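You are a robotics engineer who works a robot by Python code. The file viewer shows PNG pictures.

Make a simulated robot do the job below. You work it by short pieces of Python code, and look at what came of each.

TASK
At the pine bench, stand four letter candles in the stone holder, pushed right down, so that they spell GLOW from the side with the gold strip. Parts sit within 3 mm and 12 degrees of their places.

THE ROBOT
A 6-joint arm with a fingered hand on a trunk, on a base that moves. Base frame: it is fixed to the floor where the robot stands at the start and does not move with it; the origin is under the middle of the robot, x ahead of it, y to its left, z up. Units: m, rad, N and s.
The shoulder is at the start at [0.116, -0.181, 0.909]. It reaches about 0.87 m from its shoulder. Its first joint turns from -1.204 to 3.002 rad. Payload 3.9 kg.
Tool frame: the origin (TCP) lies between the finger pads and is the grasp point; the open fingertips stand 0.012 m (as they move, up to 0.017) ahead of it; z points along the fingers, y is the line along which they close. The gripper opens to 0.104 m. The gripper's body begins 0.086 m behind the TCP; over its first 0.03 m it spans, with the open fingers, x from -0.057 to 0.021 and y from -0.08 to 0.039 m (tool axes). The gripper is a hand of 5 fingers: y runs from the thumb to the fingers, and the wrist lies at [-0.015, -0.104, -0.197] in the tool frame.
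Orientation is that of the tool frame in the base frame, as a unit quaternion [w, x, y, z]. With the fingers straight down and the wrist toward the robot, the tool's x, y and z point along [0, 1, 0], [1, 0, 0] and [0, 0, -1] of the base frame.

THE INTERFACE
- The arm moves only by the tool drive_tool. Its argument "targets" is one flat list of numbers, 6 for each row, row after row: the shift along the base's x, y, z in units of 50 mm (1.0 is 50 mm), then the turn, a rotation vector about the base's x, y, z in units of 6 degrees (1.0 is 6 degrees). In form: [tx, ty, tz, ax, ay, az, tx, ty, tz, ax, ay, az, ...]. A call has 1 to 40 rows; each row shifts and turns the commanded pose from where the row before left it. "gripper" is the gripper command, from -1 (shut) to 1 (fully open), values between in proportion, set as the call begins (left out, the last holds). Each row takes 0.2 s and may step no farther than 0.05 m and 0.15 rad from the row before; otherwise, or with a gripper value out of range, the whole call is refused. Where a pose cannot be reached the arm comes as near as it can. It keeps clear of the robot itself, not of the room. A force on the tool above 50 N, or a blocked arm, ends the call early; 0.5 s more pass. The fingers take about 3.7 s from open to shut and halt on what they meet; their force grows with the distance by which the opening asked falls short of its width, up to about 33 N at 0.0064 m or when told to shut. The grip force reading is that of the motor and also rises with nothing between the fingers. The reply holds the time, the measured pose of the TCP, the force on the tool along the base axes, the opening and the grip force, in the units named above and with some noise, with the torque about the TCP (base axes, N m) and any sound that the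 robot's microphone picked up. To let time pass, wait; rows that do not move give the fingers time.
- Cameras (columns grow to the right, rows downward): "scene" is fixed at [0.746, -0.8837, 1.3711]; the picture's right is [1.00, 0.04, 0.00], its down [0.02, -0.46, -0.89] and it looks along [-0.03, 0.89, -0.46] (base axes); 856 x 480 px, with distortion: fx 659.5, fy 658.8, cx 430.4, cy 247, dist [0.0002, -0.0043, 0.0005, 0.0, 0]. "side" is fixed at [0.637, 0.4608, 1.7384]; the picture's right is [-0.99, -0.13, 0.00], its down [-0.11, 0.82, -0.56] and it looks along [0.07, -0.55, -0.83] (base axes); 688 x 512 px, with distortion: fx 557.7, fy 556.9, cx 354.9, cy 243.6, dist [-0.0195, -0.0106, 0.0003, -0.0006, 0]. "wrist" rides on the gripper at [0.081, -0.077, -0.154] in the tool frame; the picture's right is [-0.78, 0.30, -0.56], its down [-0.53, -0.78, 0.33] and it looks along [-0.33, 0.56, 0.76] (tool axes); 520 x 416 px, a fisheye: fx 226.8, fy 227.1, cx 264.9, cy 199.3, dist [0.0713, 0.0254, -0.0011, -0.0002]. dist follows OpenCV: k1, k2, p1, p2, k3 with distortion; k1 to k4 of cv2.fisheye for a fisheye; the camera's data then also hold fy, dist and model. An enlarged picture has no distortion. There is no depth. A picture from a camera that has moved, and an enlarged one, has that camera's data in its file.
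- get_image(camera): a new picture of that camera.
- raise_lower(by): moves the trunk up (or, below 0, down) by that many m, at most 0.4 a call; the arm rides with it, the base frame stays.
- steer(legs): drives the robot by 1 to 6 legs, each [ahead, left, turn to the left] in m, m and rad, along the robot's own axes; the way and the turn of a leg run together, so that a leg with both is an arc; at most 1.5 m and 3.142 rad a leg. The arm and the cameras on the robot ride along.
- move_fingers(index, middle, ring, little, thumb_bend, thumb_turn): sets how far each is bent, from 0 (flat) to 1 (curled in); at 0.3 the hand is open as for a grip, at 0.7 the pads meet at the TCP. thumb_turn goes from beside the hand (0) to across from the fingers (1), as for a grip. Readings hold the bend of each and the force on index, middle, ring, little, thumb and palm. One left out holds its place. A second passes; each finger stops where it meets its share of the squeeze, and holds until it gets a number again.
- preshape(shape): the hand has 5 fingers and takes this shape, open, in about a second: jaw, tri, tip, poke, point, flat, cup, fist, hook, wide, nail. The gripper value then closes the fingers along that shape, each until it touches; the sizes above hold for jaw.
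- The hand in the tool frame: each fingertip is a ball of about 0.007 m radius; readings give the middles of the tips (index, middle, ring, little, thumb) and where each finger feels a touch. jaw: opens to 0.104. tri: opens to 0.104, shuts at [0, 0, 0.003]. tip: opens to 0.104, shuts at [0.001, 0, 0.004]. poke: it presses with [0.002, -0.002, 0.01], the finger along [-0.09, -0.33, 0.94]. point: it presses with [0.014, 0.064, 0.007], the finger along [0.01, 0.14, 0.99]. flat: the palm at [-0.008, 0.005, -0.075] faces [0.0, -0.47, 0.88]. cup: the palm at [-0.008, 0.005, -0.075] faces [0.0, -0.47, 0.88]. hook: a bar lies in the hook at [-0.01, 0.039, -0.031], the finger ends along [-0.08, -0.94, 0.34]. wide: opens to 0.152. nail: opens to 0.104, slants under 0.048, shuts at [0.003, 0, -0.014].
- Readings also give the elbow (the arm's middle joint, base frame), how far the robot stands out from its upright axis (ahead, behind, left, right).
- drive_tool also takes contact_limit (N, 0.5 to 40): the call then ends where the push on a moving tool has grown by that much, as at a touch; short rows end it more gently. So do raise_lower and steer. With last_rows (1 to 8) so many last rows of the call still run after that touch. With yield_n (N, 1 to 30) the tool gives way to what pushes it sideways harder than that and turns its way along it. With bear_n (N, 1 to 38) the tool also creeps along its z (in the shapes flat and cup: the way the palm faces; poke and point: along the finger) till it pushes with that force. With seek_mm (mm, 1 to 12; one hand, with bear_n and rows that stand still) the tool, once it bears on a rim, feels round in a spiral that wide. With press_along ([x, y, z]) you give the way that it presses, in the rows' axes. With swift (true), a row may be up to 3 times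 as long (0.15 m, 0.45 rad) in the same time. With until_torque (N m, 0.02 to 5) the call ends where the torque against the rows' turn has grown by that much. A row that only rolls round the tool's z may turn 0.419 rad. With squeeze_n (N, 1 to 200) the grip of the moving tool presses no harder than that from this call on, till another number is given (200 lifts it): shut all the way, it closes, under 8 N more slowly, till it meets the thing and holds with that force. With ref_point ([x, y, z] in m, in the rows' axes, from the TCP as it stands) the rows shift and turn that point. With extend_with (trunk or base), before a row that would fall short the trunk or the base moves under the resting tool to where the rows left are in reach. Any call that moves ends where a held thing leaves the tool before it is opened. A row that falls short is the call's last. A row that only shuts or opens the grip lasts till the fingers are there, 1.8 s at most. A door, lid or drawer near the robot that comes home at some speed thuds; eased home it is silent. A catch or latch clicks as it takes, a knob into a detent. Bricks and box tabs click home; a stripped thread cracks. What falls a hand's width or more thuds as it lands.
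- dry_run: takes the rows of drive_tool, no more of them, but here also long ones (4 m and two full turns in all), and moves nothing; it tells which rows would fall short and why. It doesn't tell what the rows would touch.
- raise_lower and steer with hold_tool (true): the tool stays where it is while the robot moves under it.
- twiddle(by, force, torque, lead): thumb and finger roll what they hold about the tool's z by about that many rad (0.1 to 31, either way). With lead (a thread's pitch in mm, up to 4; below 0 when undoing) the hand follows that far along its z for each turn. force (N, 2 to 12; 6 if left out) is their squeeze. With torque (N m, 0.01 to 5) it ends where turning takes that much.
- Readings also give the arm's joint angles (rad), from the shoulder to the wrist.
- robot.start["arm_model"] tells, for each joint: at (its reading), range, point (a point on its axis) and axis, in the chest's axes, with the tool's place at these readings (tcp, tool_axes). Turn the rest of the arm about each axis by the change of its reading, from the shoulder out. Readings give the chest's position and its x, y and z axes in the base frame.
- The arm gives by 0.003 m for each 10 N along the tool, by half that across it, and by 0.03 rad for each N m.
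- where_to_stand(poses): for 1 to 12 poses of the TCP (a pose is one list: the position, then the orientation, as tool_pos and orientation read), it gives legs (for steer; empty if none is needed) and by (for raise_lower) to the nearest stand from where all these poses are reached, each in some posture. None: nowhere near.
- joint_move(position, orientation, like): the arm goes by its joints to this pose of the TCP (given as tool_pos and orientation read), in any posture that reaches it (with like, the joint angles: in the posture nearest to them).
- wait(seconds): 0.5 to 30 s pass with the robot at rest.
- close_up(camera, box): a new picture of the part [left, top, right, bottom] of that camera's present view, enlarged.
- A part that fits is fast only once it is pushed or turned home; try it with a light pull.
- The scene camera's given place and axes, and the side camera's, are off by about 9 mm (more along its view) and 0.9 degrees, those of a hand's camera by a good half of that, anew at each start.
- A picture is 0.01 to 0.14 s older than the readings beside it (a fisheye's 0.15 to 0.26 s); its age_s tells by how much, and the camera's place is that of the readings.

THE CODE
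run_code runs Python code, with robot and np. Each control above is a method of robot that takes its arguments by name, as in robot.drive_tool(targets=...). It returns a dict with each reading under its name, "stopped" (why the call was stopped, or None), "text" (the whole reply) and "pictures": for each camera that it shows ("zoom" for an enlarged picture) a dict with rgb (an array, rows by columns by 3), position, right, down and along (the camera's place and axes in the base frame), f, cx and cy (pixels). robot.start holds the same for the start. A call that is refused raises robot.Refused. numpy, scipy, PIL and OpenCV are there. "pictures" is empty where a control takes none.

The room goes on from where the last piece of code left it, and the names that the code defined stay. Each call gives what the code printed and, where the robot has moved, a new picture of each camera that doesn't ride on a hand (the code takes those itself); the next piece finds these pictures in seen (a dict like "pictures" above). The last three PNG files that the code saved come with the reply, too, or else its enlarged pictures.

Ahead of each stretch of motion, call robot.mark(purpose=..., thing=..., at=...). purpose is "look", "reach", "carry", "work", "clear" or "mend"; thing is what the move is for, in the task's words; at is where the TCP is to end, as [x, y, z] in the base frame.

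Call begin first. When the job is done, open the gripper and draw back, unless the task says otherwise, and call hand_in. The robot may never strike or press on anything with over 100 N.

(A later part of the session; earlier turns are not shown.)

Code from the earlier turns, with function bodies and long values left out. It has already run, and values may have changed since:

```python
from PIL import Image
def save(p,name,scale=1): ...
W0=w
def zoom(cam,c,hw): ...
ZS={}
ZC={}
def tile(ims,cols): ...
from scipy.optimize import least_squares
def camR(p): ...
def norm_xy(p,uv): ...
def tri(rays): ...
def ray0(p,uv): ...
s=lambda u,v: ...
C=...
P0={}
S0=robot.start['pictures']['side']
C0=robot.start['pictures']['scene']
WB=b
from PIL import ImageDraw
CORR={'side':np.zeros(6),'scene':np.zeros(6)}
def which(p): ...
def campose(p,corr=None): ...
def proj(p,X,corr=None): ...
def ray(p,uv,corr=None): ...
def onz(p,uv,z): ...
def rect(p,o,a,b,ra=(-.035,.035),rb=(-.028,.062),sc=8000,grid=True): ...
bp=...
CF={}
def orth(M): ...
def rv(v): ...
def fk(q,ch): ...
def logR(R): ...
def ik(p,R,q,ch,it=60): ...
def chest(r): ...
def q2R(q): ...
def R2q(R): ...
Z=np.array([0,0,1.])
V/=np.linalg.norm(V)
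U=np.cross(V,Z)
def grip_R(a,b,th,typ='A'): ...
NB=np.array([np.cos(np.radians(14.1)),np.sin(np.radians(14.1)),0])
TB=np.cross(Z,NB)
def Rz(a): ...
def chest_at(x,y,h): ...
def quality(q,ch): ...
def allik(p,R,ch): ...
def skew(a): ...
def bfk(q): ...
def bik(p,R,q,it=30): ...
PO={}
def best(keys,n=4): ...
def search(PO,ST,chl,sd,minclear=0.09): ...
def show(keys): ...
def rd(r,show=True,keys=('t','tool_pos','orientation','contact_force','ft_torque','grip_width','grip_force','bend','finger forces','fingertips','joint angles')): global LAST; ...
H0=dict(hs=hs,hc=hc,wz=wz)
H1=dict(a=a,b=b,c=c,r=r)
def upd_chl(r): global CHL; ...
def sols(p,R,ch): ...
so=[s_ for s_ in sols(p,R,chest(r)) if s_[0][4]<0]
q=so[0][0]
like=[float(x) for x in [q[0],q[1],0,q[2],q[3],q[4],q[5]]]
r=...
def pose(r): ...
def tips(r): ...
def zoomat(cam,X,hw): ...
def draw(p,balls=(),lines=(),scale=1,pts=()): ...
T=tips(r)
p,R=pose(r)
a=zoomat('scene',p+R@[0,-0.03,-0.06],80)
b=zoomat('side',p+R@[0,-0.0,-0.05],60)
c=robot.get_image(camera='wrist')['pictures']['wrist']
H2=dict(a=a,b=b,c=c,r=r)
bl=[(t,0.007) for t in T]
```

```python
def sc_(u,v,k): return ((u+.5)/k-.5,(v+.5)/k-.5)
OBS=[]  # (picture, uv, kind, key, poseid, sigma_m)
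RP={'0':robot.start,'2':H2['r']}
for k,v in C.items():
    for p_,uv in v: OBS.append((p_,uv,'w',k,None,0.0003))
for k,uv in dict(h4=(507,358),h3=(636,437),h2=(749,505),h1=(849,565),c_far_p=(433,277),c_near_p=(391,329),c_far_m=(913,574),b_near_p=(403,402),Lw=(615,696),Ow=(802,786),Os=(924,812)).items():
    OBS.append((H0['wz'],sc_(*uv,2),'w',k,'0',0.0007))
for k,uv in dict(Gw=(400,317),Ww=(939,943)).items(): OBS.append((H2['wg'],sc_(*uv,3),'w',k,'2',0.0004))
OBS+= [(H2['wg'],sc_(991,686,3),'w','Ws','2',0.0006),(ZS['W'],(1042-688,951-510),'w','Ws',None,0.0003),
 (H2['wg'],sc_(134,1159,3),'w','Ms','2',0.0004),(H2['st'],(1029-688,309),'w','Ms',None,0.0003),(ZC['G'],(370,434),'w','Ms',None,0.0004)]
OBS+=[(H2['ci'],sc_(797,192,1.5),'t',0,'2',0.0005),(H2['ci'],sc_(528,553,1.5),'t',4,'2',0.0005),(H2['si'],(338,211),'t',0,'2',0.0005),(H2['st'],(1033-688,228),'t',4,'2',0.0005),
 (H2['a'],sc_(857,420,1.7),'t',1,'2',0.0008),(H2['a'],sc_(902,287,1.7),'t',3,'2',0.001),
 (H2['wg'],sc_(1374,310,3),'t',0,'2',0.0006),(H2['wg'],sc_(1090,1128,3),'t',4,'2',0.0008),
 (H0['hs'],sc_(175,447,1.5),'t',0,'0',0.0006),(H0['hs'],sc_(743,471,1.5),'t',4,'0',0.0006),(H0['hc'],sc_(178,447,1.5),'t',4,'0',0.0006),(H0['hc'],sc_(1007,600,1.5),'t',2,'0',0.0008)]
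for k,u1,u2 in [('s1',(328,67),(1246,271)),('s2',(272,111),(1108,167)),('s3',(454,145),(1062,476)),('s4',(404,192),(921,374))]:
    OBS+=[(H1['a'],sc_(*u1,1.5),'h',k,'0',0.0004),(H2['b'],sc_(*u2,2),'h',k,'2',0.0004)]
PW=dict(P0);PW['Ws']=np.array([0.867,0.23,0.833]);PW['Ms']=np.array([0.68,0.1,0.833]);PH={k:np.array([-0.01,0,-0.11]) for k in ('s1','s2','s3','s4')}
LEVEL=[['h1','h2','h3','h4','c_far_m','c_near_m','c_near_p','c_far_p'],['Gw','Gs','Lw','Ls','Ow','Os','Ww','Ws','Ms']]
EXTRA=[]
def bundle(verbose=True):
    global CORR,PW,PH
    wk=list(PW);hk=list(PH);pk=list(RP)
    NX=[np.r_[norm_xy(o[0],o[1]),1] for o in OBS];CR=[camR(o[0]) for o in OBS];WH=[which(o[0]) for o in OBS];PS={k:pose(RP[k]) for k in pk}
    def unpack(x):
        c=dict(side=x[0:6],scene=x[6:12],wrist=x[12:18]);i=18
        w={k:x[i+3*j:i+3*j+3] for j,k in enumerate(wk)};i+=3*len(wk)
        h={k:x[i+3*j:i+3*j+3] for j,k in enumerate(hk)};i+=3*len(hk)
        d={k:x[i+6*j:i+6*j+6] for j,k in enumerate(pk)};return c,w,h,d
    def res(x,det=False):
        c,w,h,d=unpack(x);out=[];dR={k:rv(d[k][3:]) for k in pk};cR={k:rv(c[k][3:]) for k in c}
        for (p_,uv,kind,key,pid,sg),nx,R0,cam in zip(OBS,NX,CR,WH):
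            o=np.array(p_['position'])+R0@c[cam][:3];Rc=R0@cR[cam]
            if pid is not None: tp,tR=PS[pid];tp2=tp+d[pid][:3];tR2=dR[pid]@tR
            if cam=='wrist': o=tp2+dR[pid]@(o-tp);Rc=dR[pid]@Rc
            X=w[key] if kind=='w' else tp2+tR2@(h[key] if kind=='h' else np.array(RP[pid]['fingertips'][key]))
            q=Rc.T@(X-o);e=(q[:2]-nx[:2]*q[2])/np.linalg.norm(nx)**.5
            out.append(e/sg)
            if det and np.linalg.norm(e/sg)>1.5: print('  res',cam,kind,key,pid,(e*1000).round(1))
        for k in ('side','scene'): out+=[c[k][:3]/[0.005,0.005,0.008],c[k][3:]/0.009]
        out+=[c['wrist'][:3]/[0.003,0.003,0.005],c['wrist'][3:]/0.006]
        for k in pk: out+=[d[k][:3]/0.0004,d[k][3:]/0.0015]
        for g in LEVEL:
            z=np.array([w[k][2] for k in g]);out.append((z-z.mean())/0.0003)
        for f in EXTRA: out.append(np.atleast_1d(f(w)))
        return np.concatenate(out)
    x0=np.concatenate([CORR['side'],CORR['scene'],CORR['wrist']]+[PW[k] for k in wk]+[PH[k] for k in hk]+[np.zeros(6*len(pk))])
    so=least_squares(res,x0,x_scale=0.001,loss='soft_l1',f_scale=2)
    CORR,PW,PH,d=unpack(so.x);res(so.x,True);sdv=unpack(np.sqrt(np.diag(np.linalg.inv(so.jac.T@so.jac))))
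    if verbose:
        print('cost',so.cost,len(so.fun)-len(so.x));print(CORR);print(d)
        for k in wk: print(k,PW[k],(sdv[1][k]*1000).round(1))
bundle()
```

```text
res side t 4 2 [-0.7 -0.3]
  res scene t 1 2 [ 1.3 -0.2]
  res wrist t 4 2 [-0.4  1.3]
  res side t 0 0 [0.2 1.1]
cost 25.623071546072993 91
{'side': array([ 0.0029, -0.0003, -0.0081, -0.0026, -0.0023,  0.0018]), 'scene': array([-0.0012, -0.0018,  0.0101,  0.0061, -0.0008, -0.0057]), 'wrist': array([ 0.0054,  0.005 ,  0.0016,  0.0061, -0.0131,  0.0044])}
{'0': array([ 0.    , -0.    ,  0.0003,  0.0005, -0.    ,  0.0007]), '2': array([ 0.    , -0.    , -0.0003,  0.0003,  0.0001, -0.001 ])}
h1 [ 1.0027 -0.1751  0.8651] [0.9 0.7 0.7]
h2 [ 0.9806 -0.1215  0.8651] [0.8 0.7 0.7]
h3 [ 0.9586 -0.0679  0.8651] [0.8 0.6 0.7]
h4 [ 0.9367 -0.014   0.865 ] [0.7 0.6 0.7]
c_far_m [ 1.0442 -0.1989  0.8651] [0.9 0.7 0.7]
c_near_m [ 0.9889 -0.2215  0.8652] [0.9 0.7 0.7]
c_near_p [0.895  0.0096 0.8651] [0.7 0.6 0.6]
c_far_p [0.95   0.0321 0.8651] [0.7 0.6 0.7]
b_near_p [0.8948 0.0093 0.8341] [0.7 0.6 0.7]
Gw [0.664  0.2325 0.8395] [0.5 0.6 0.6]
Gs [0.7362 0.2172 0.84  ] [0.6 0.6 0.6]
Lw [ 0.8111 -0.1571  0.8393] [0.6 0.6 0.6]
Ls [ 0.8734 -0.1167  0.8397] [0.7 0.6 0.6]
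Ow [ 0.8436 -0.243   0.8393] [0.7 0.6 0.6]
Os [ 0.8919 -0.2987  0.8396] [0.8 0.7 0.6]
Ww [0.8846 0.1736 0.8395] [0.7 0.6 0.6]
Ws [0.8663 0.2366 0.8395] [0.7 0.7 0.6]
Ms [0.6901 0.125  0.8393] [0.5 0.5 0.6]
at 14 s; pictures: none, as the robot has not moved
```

```python
def upd_frames():
    global V,U,ZM,ZH
    ZM=np.mean([PW[k][2] for k in LEVEL[1]])-0.006;ZH=np.mean([PW[k][2] for k in LEVEL[0]])
    for n in 'GLOW':
        Q=np.array([onz(ZS[n],q,ZM+0.012) for q in bp[n]]);a=(Q[1]-Q[0]+Q[3]-Q[2]);a/=np.linalg.norm(a);b=np.cross(Z,a)
        CF[n]=((Q[0]+Q[1])/2-0.006*Z-0.0003*b,a,b)
    V=PW['h4']-PW['h1'];V[2]=0;V/=np.linalg.norm(V);U=np.cross(V,Z)
upd_frames()
def gv(w): return float(np.clip(2*w/0.104-1,-1,1))
def rows_from(path):
    out=[]
    for (p0,R0),(p1,R1) in zip(path[:-1],path[1:]): out+=list((p1-p0)/0.05)+list(logR(R1@R0.T)/np.radians(6))
    return [float(x) for x in out]
def plan(wps,step=0.025,ang=0.1,smooth=0.0,start=None,ease=True):
    # waypoints -> evenly paced, rounded path
    W=[start or pose(LAST)]+list(wps);P=[];Qs=[]
    for (p0,R0),(p1,R1) in zip(W[:-1],W[1:]):
        w=logR(R1@R0.T);n=max(2,int(20*max(np.linalg.norm(p1-p0)/step,np.linalg.norm(w)/ang)))
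        for t in np.arange(n)/n: P.append(p0+t*(p1-p0));Qs.append(rv(t*w)@R0)
    P.append(W[-1][0]);Qs.append(W[-1][1]);P=np.array(P);Qs=np.array(Qs)
    k=int(20*smooth)
    if k:
        ker=np.hanning(2*k+3)[1:-1];ker/=ker.sum();A=np.c_[P,Qs.reshape(-1,9)];A=np.r_[np.repeat(A[:1],2*k,0),A,np.repeat(A[-1:],2*k,0)]
        A=np.stack([np.convolve(A[:,i],ker,'valid') for i in range(12)],1)[k//2:len(P)+2*k-k//2];A[0]=np.r_[P[0],Qs[0].ravel()];A[-1]=np.r_[P[-1],Qs[-1].ravel()];P=A[:,:3];Qs=A[:,3:].reshape(-1,3,3)
    n=max(1,int(np.ceil((len(P)-1)/20)));idx=np.round(np.linspace(0,len(P)-1,n+1)).astype(int)
    return [(P[i],orth(Qs[i])) for i in idx]
def simulate(path,r=None,ch=None,q=None):
    r=r or LAST;ch=ch or chest(r);q=np.array(r['joint angles'] if q is None else q,float);out=[]
    for p,R in path:
        q,e=ik(p,R,q,ch);out.append((q.copy(),e,*quality(q,ch),fk(q,ch)[2]))
    print('rows',len(path)-1,'max err %.4f minsv %.3f margin %.2f'%(max(o[1] for o in out),min(o[2] for o in out),min(o[3] for o in out)),'min z of joints',np.min([o[4][2:,2] for o in out],0).round(3),'max nb',np.max([o[4][2:]@NB for o in out],0).round(3),'end q',q.round(2),'max dq %.2f'%max(np.abs(a[0]-b[0]).max() for a,b in zip(out[:-1],out[1:])))
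    return out
def go(path,show=True,hold=0,**kw): return rd(robot.drive_tool(targets=rows_from(path)+[0.0]*6*hold,**kw),show)
def L3(x): return [round(float(v),4) for v in x]
o,a,b=CF['G'];Rg=grip_R(a,b,45);cG=o+0.0235*b;cG[2]=ZM+0.008
pg=cG-Rg@[0,0,0.004]
path=plan([(pg+0.02*Z,Rg)],step=0.015,smooth=1);simulate(path)
robot.mark(purpose='reach',thing='letter candle G',at=L3(pg))
r=go(path,gripper=gv(0.046))
```

```text
rows 8 max err 0.0001 minsv 0.134 margin 0.70 min z of joints [0.976 0.962 1.014 0.983] max nb [0.315 0.396 0.566 0.609] end q [ 0.32  0.3   0.    1.41 -0.06 -0.81 -0.61] max dq 0.04
t=16.2; tool_pos=[0.6896, 0.2268, 0.863]; orientation=[0.379, 0.093, 0.92, -0.038]; contact_force=[1.0, 0.2, 0.0]; ft_torque=[0.01, 0.02, 0.01]; grip_width=0.044; grip_force=0.1; bend=[0.52, 0.93, 0.95, 0.96, 0.54, 1.0]; finger forces=[0.0, 0.0, 0.0, 0.1, 0.0, 0.0]; fingertips=[[-0.0002, 0.0294, 0.0034], [-0.0102, -0.0037, -0.0472], [-0.0246, -0.007, -0.0551], [-0.0373, -0.0078, -0.063], [0.0002, -0.0305, 0.0033]]; joint angles=[0.312, 0.3, 0.0, 1.431, -0.056, -0.813, -0.609]
{"joints allow a turn about the tool's z of": [2.269, -1.92]}
at 16 s; pictures: scene, side
```

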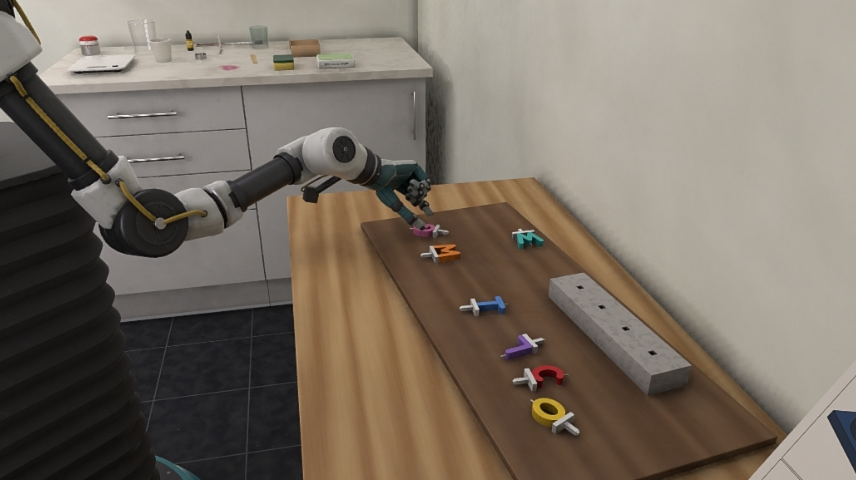

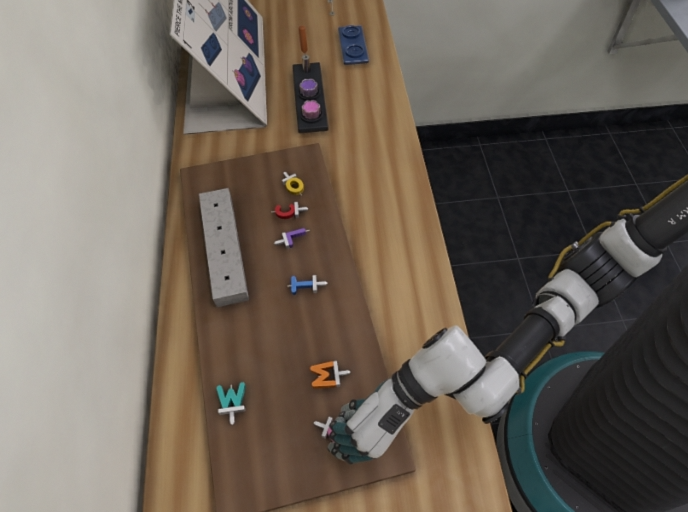

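```python
def box_lines(o,a,b,n,ar,br,nr):
    Ls=[];c=lambda i,j,k:o+a*ar[i]+b*br[j]+n*nr[k]
    for i in (0,1):
        for j in (0,1): Ls+=[[c(i,j,0),c(i,j,1)],[c(i,0,j),c(i,1,j)],[c(0,i,j),c(1,i,j)]]
    return Ls
WICK={'G':(0,0.0538),'O':(0,0.0538),'L':(-0.0102,0.0538),'W':(0,0.0458)};HW={'G':0.016,'L':0.016,'O':0.016,'W':0.021}
def candle_lines(nm,o,a,b):
    n=np.cross(a,b);w=WICK[nm]
    return box_lines(o,a,b,n,(-HW[nm],HW[nm]),(0,0.006),(-.006,.006))+box_lines(o,a,b,n,(-.0028,.0028),(-0.017,0),(-.0028,.0028))+box_lines(o,a,b,n,(-.0013,.0013),(-0.02,-0.02),(-.0013,.0013))+[[o+a*w[0]+b*w[1],o+a*w[0]+b*(w[1]-0.008)]]
def look(X,lines=(),hw=(40,35,70),k=(1.5,1.6,2),pts=(),balls=True):
    T=tips(LAST);bl=[(T[0],0.007),(T[4],0.008)] if balls else []
    H=dict(a=zoomat('scene',X,hw[0]),b=zoomat('side',X,hw[1]),c=zoomat('wrist',X,hw[2]),r=LAST)
    for n,kk in zip('abc',k): Image.fromarray(draw(H[n],bl,lines,kk,pts)).save(n+'.png')
    return H
H3=look(cG+0.01*Z,candle_lines('G',*CF['G']))
T=tips(LAST);print((T[[0,4]]-o)@np.array([a,b,Z]).T)
```

```text
[[ 0.0294  0.0253  0.0212]
 [-0.0305  0.0253  0.021 ]]
at 16 s; pictures: a.png, b.png, c.png
```

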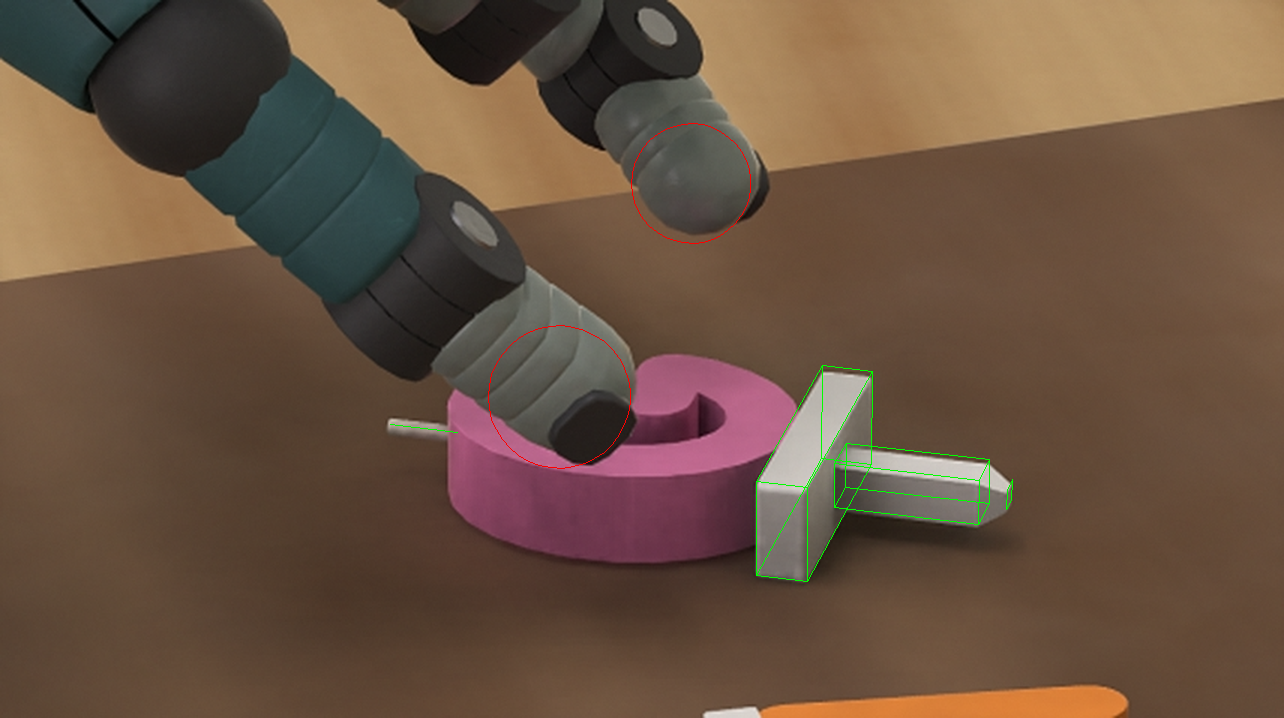

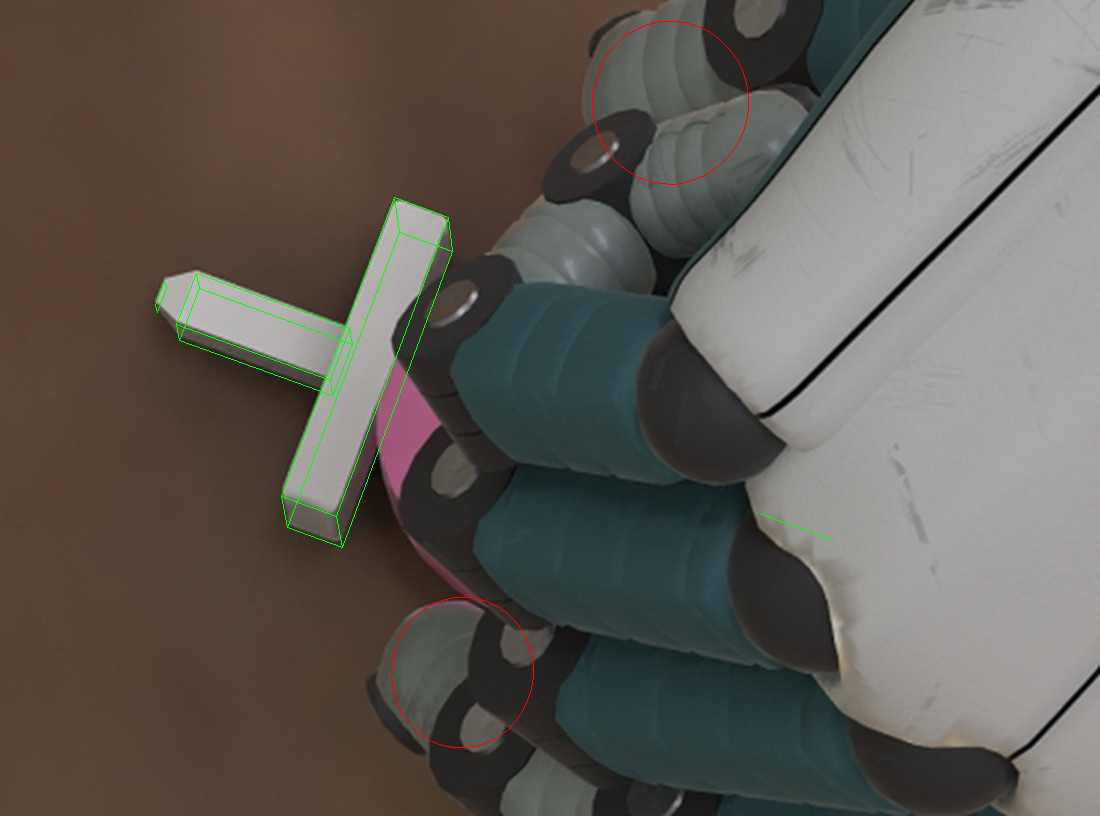

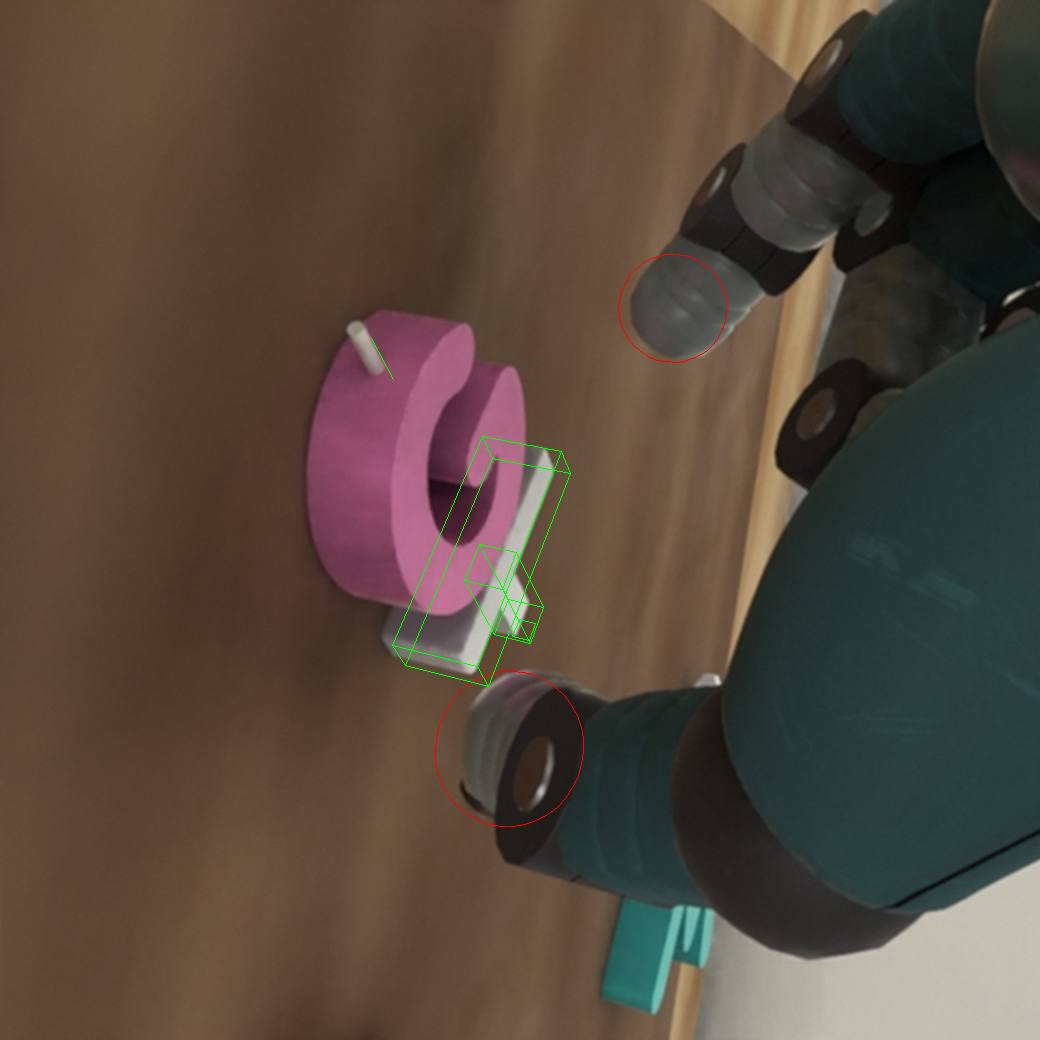

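```python
RP['3']=H3['r']
OBS+=[(H3['c'],sc_(356,328,2),'w','Gw','3',0.0003),(H3['c'],sc_(680,308,2),'t',0,'3',0.0006),(H3['a'],sc_(697,177,1.5),'t',0,'3',0.0006),(H3['b'],sc_(446,676,1.6),'t',0,'3',0.0006),(H3['a'],sc_(567,385,1.5),'t',4,'3',0.0008),(H3['b'],sc_(658,92,1.6),'t',4,'3',0.0008)]
bundle(False);upd_frames();print(ZM,ZH,CORR)
print('cmd was',pg+0.02*Z)
o,a,b=CF['G'];Rg=grip_R(a,b,45);cG=o+0.0238*b;cG[2]=ZM+0.008
pg=cG-Rg@[0,-0.0003,0.0036]
path=plan([(pg+0.003*Z,Rg)],step=0.005)+[(pg+z*Z,Rg) for z in (0.002,0.001,0,-0.001,-0.002)]
r=go(path,contact_limit=2.5)
print(pg,(tips(LAST)[[0,4]]-o)@np.array([a,b,Z]).T);print(r['text'][-400:])
```

```text
res side t 4 2 [-0.8 -0.2]
  res scene t 1 2 [ 1.3 -0.2]
  res wrist t 0 2 [ 0.9 -0.5]
  res wrist t 4 2 [-0.4  1.2]
  res side t 0 0 [0.2 1. ]
0.832831837349557 0.8643398166572853 {'side': array([ 0.003 ,  0.    , -0.0078, -0.0026, -0.002 ,  0.0009]), 'scene': array([-0.0008, -0.0016,  0.0102,  0.0057, -0.0016, -0.0051]), 'wrist': array([ 0.0054,  0.0051,  0.0017,  0.006 , -0.0139,  0.0041])}
cmd was [0.6909 0.2266 0.8643]
t=18.3; tool_pos=[0.692, 0.226, 0.8434]; orientation=[0.384, 0.096, 0.918, -0.039]; contact_force=[0.2, 0.1, 1.3]; ft_torque=[0.0, -0.03, -0.02]; grip_width=0.044; grip_force=0.1; bend=[0.52, 0.93, 0.95, 0.96, 0.54, 1.0]; finger forces=[0.6, 0.0, 0.0, 0.0, 0.6, 0.1]; fingertips=[[-0.0002, 0.0294, 0.0034], [-0.0102, -0.0037, -0.0472], [-0.0246, -0.007, -0.0551], [-0.0373, -0.0078, -0.063], [-0.0012, -0.0309, 0.0028]]; joint angles=[0.311, 0.284, 0.0, 1.363, -0.098, -0.74, -0.583]
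{'touch': [[0.0026, 0.0319, 0.0117], None, None, None, [0.0038, -0.0353, 0.0125]], "joints allow a turn about the tool's z of": [2.094, -1.745]}
[0.6904 0.2268 0.8434] [[ 0.0292  0.022   0.0024]
 [-0.0311  0.0218  0.0034]]
 0.284, 0.0, 1.363, -0.098, -0.74, -0.583]
elbow: [0.3036, -0.0457, 0.9707]
joints allow a turn about the tool's z of: [2.094, -1.745]
trunk travel left (down, up): [-0.372, 0.085]
robot x, y, heading: [0.0015, 0.0028, 0.96]
stands out: [0.621, 0.309, 0.287, 0.467]
chest position: [-0.0106, -0.0211, 1.2693]
chest axes: [[0.5705, 0.821, -0.0212], [-0.8212, 0.5706, 0.0028], [0.0143, 0.0158, 0.9998]]
at 18 s; pictures: scene, side
```

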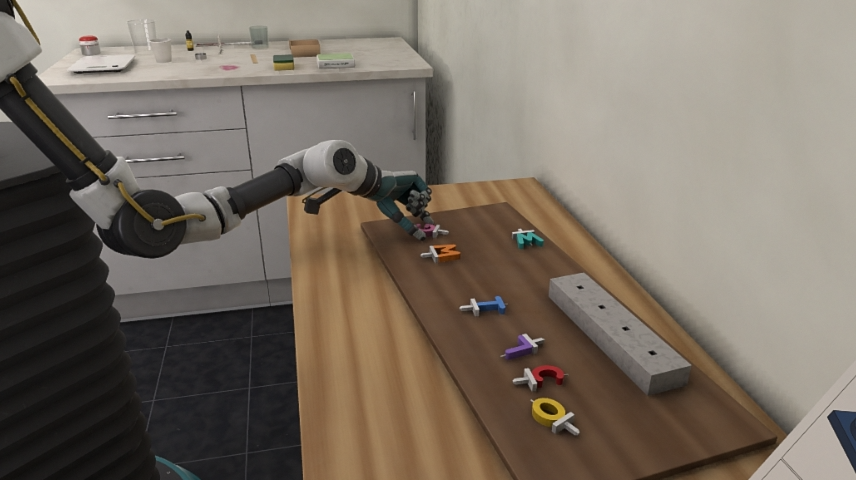

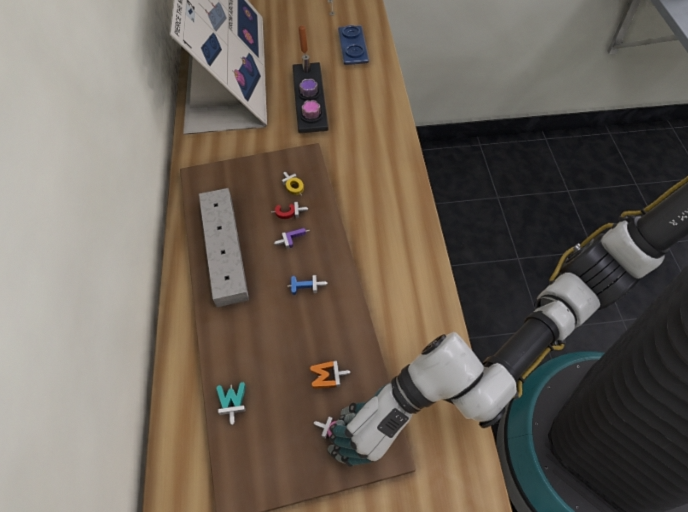

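```python
x=robot.get_image(camera='wrist');print(x['text']);print(x['pictures']['wrist']['position'],pose(LAST)[0]+pose(LAST)[1]@[0.081,-0.077,-0.154])
H4=look(cG,candle_lines('G',*CF['G']))
```

```text
taken
[0.5136 0.1844 0.893 ] [0.5132 0.1849 0.8937]
at 18 s; pictures: a.png, b.png, c.png
```

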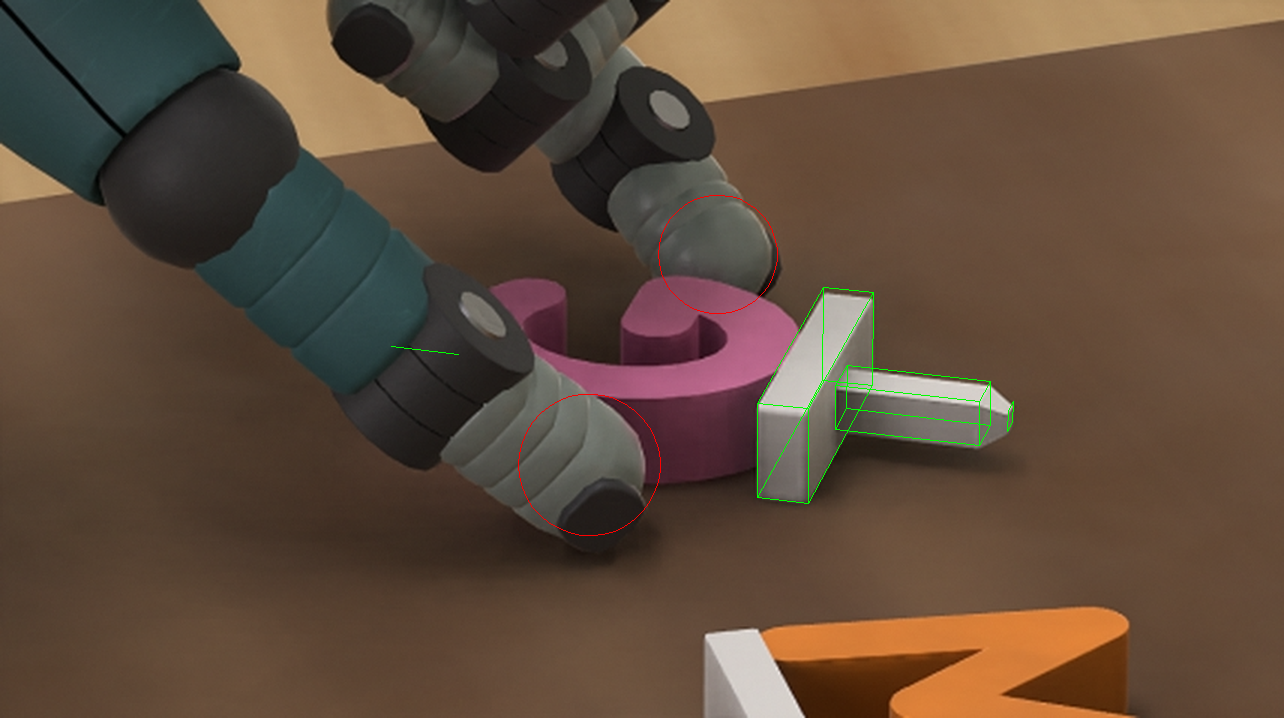

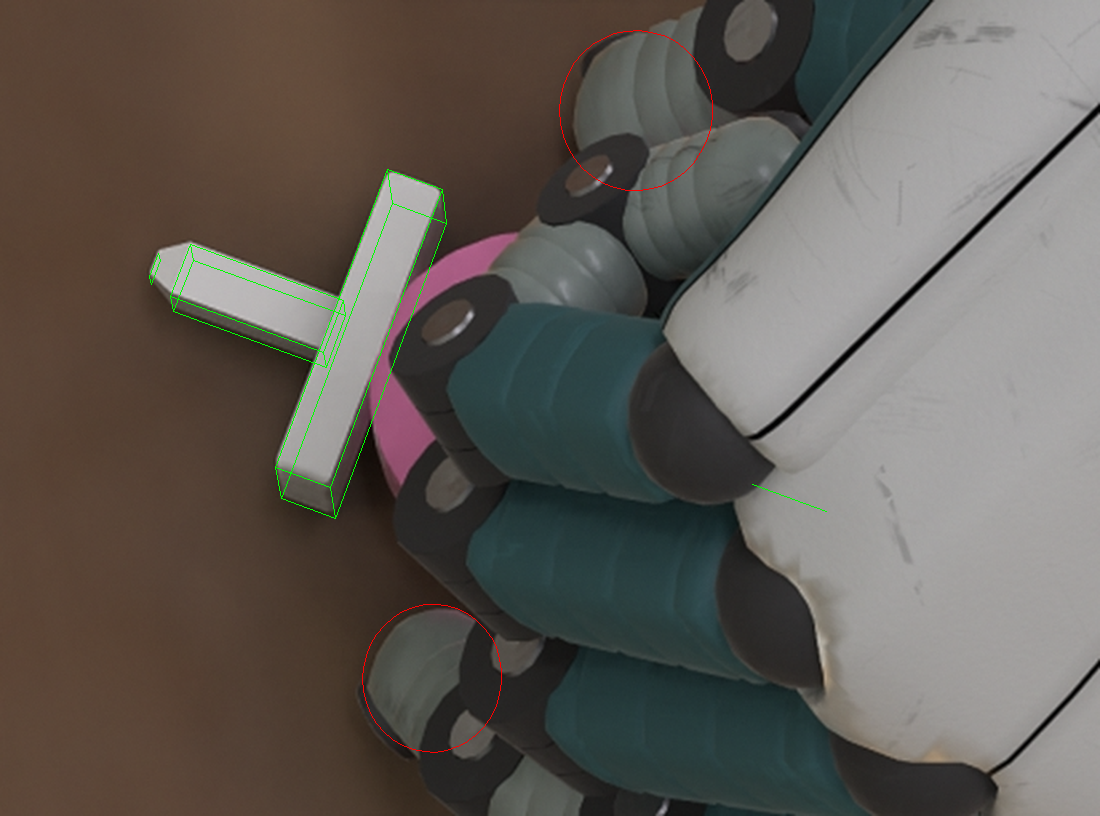

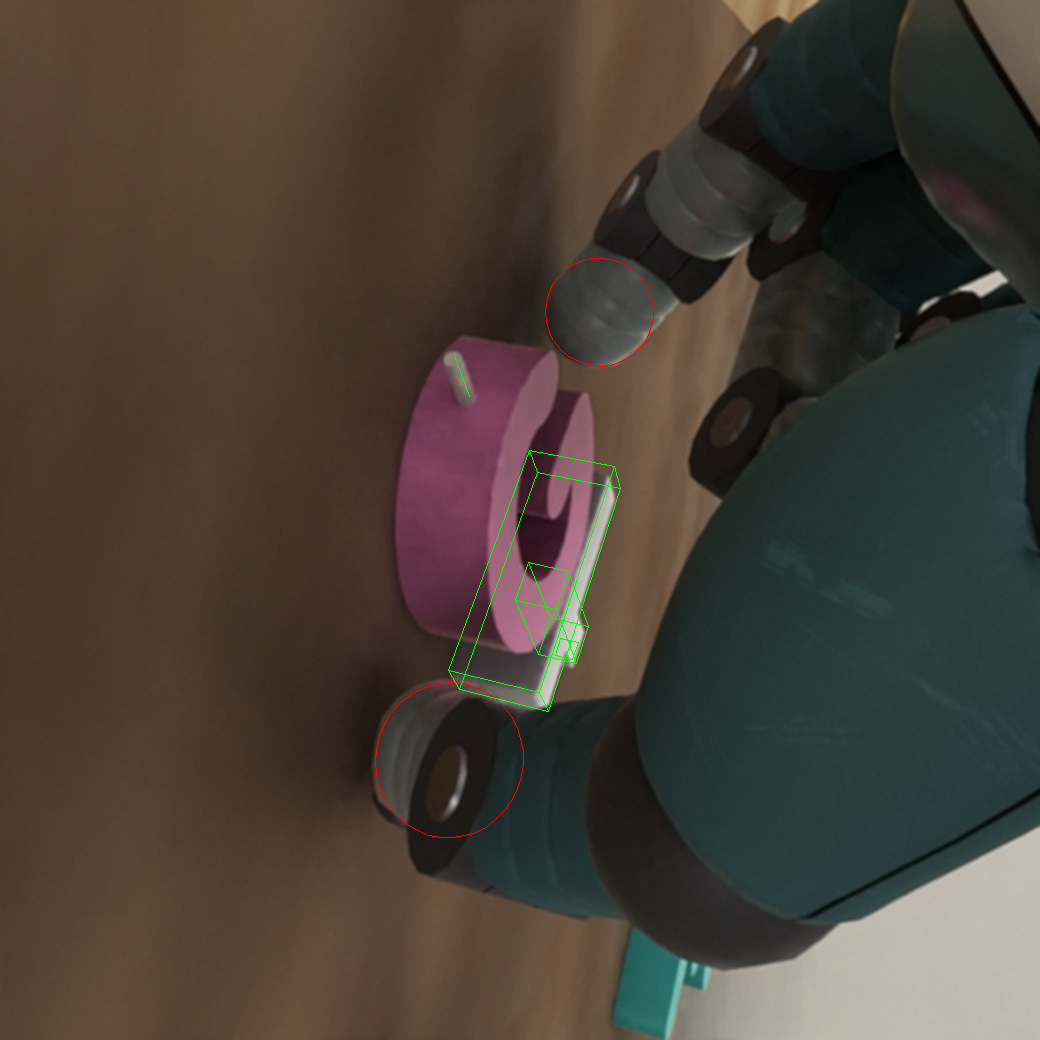

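```python
r=rd(robot.drive_tool(targets=[0.0]*6,gripper=-1,squeeze_n=12))
print((tips(LAST)[[0,4]]-o)@np.array([a,b,Z]).T)
def touches(r):
    p,R=pose(r);return np.array([p+R@np.array(t) for t in r.get('touch',[]) if t is not None])
print((touches(r)-o)@np.array([a,b,Z]).T)
H5=look(cG,candle_lines('G',*CF['G']))
```

```text
t=19.8; tool_pos=[0.692, 0.2259, 0.8436]; orientation=[0.384, 0.097, 0.918, -0.039]; contact_force=[-0.2, -1.2, 1.5]; ft_torque=[0.08, -0.03, -0.01]; grip_width=0.0276; grip_force=12.1; bend=[0.58, 0.96, 0.98, 0.99, 0.59, 1.0]; finger forces=[12.8, 0.0, 0.1, 0.0, 10.8, 0.1]; fingertips=[[-0.0002, 0.0211, 0.0037], [-0.0086, -0.0044, -0.0522], [-0.0246, -0.0074, -0.0601], [-0.0363, -0.0077, -0.0659], [-0.0002, -0.0213, 0.0025]]; joint angles=[0.311, 0.286, 0.0, 1.363, -0.098, -0.74, -0.583]
{'mean force': [0.12, 0.31, 2.18], 'touch': [[-0.0001, 0.0181, 0.0062], None, None, None, [-0.0003, -0.0162, 0.0035]], "joints allow a turn about the tool's z of": [2.094, -1.745]}
[[ 0.0208  0.0217  0.0024]
 [-0.0216  0.0227  0.0031]]
[[ 0.0178  0.02    0.0005]
 [-0.0165  0.0219  0.0025]]
at 20 s; pictures: scene, side, a.png, b.png, c.png
```

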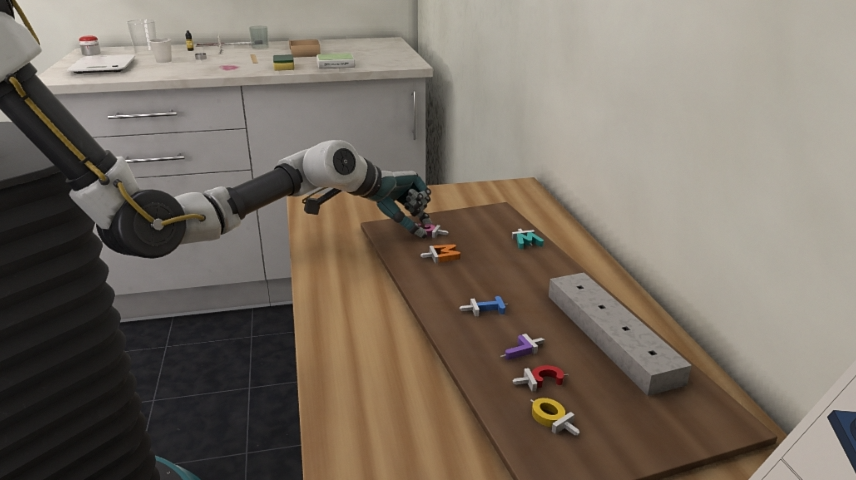

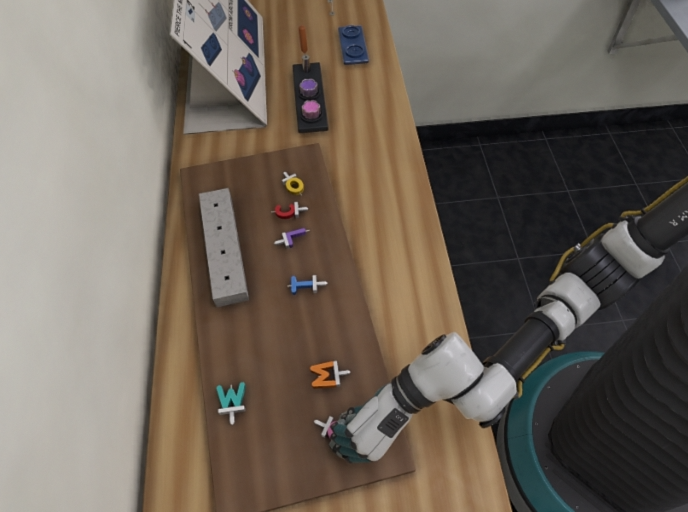

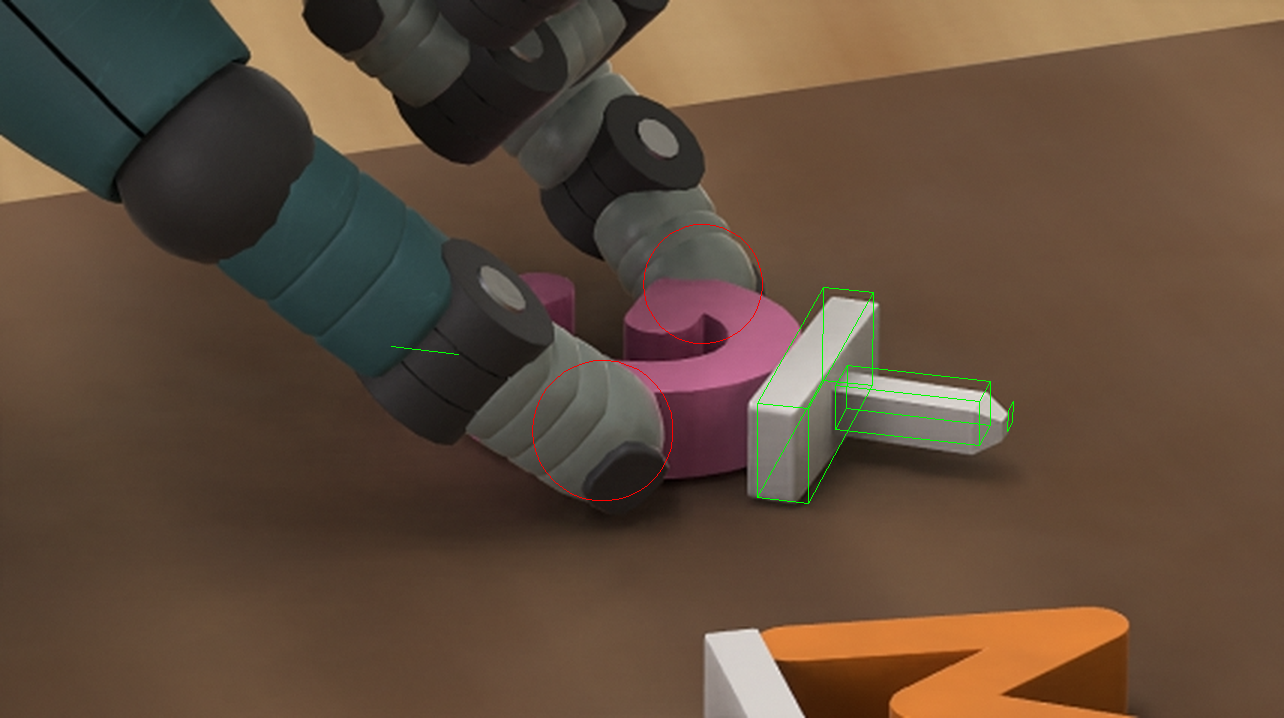

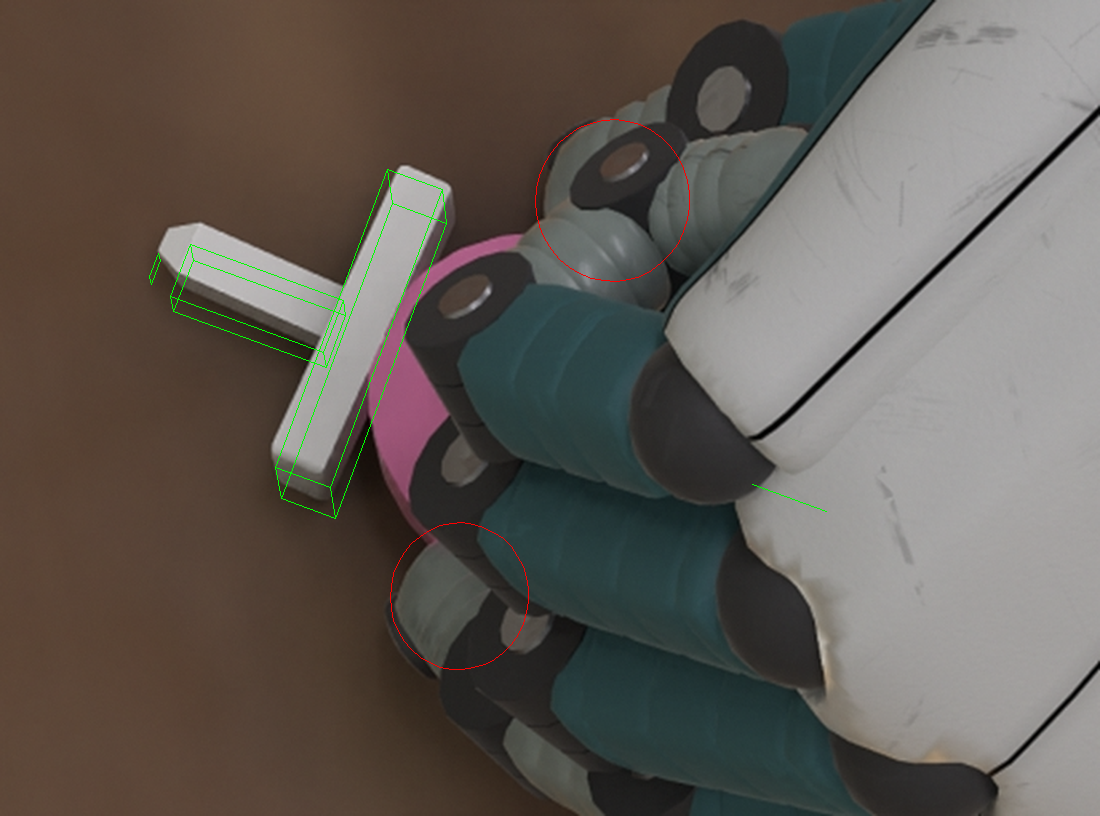

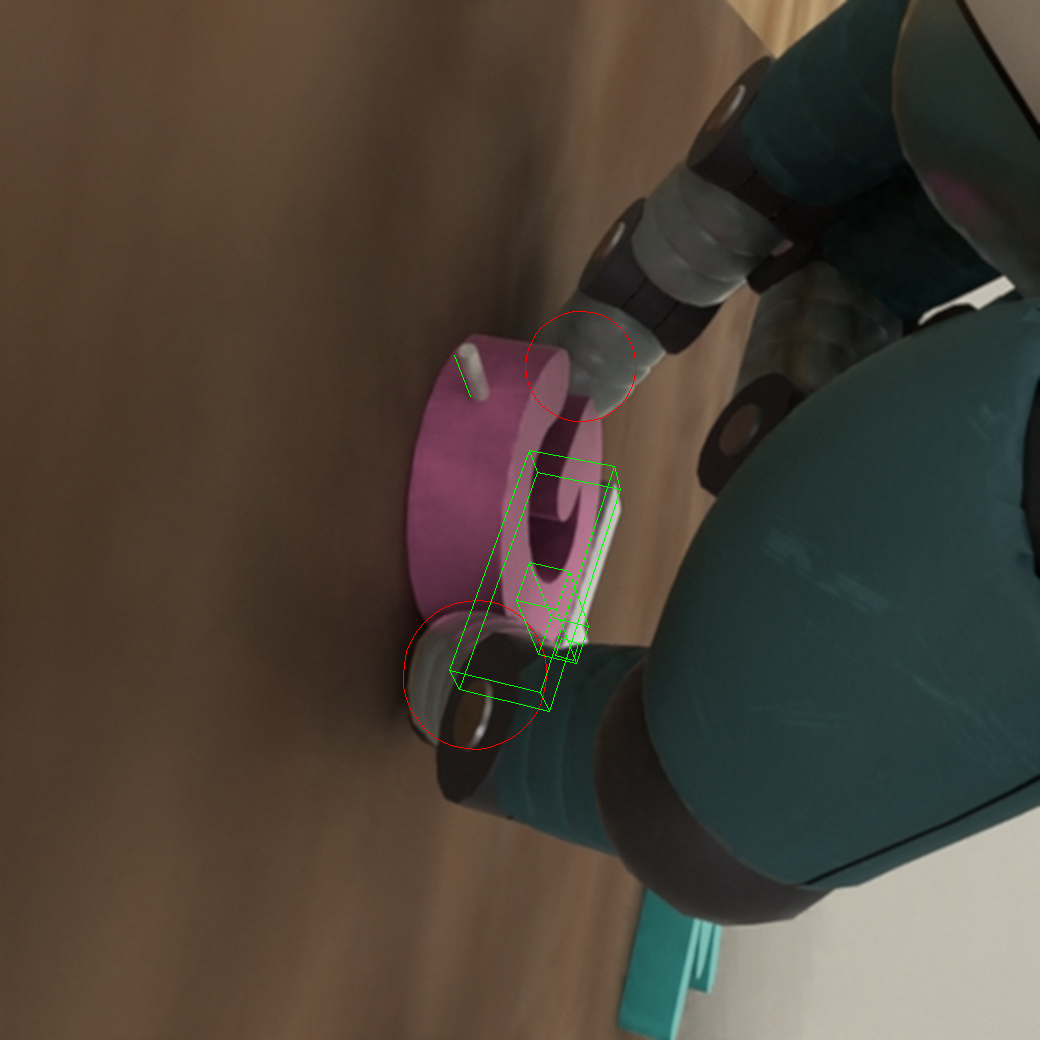

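```python
RCT=q2R([0,0.70711,0.70711,0]).T@camR(robot.start['pictures']['wrist'])
RCT=orth(np.mean([pose(H['r'])[1].T@camR(H['c']) for H in (H1,H2,H4,H5)],0));PCT=np.mean([pose(H['r'])[1].T@(H['c']['position']-pose(H['r'])[0]) for H in (H1,H2,H4,H5)],0)
print([pose(H['r'])[1].T@(H['c']['position']-pose(H['r'])[0]) for H in (H1,H2,H3,H4,H5)])
def fresh(n=3):
    ps=[robot.get_image(camera='wrist')['pictures']['wrist'] for i in range(n)]
    R=orth(np.mean([camR(p) for p in ps],0))@RCT.T
    return np.mean([p['position'] for p in ps],0)-R@PCT,R
print('card',onz(WB,sc_(689,323,1.5),0.828),onz(WB,sc_(480,345,1.5),0.828),tri([ray(WB,sc_(445,93,1.5)),ray(W0,sc_(632,36,2))]))
B=0.175*NB-0.293*TB;D=B-np.r_[LAST['robot x, y, heading'][:2],0];print(B,D)
p0,R0=fresh();print(p0,pose(LAST)[0])
pt=PW['h1']+0.095*Z;Rt=grip_R(U,Z,45)
path=plan([(p0+0.05*Z,R0),(p0+0.1*Z+0.2*(pt-D-p0)*[1,1,0],rv(0.2*logR(Rt@R0.T))@R0),(pt-D,Rt)],step=0.018,ang=0.11,smooth=2,start=(p0,R0));simulate(path)
print(robot.dry_run(targets=rows_from(path))['text'])
```

```text
[array([ 0.0812, -0.0765, -0.1541]), array([ 0.0814, -0.0772, -0.1524]), array([ 0.08  , -0.0767, -0.1526]), array([ 0.0812, -0.0774, -0.1531]), array([ 0.0812, -0.0776, -0.153 ])]
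card [ 0.9651 -0.4453  0.828 ] [ 1.1476 -0.3926  0.828 ] (array([ 1.112 , -0.4082,  1.0823]), [np.float64(0.0013271592551476184), np.float64(0.001327159255147661)])
[ 0.2411 -0.2415  0.    ] [ 0.2396 -0.2443  0.    ]
[0.692  0.2254 0.8433] [0.692  0.2259 0.8436]
rows 22 max err 0.0001 minsv 0.062 margin 0.69 min z of joints [0.974 0.954 0.992 0.962] max nb [0.365 0.465 0.675 0.703] end q [ 0.17  1.15  0.    1.2   1.75 -0.77  0.24] max dq 0.12
every row is in reach
fingertips at the last pose, as now bent (base frame): [[0.78, 0.081, 0.956], [0.775, 0.029, 0.989], [0.779, 0.012, 0.983], [0.782, 0.001, 0.98], [0.742, 0.064, 0.956]]
at 20 s; pictures: scene, side
```

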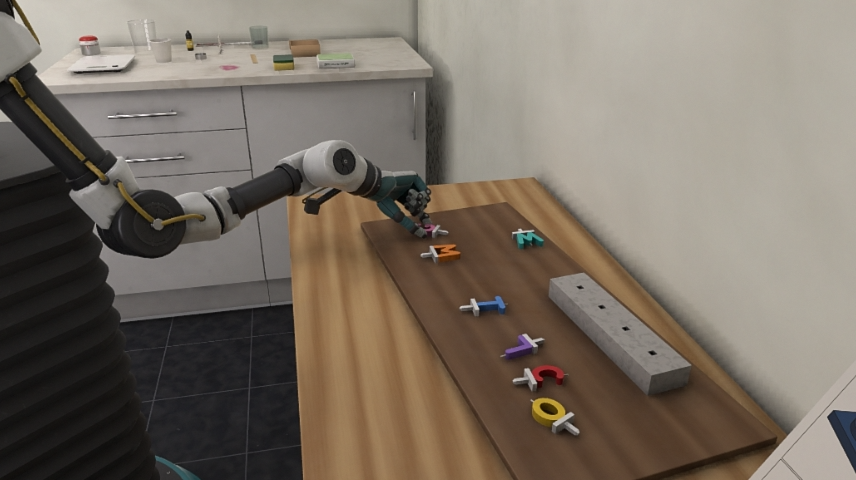

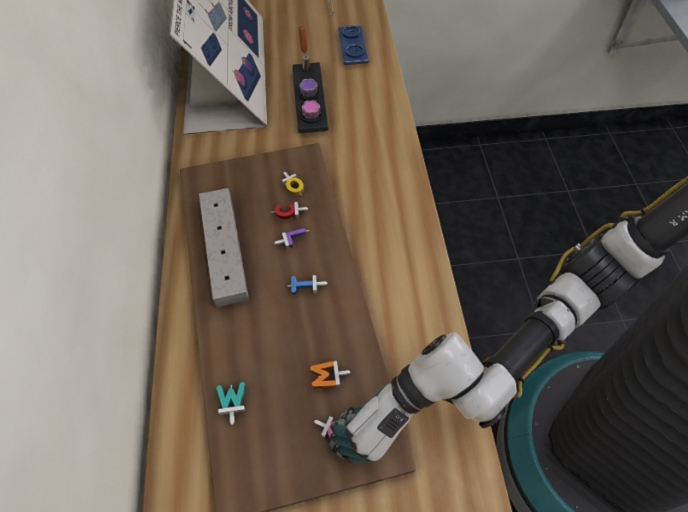

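```python
PCT=np.array([0.0812,-0.0771,-0.1536])
pt=PW['h2']+0.095*Z
path=plan([(p0+0.05*Z,R0),(p0+0.1*Z+0.2*(pt-D-p0)*[1,1,0],rv(0.2*logR(Rt@R0.T))@R0),(pt-D,Rt)],step=0.018,ang=0.11,smooth=2,start=(p0,R0));simulate(path)
robot.mark(purpose='carry',thing='letter candle G',at=L3(PW['h2']+0.032*Z))
r=go(path)
H6=look(pose(r)[0]-0.01*Z,hw=(60,45,80),k=(1.2,1.2,1.5))
```

```text
rows 21 max err 0.0001 minsv 0.077 margin 0.69 min z of joints [0.974 0.954 0.992 0.962] max nb [0.361 0.459 0.666 0.695] end q [ 0.19  1.05  0.    1.35  1.49 -0.75  0.46] max dq 0.10
t=24.5; tool_pos=[0.7401, 0.1232, 0.958]; orientation=[-0.319, 0.512, 0.769, 0.212]; contact_force=[0.0, -0.5, 0.0]; ft_torque=[0.03, 0.0, 0.02]; grip_width=0.0249; grip_force=5.2; bend=[0.61, 1.0, 1.0, 1.0, 0.61, 1.0]; finger forces=[5.2, 0.0, 0.0, 0.1, 4.1, 0.0]; fingertips=[[0.0004, 0.0183, 0.0047], [-0.0093, -0.0036, -0.0582], [-0.025, -0.0047, -0.0652], [-0.0372, -0.0065, -0.0708], [-0.0007, -0.0197, 0.0026]]; joint angles=[0.164, 1.07, 0.0, 1.381, 1.492, -0.73, 0.485]
{'touch': [[0.0003, 0.0156, 0.002], None, None, None, [-0.0009, -0.014, 0.0033]], "joints allow a turn about the tool's z of": [1.745, -0.698]}
at 24 s; pictures: scene, side, a.png, b.png, c.png
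```

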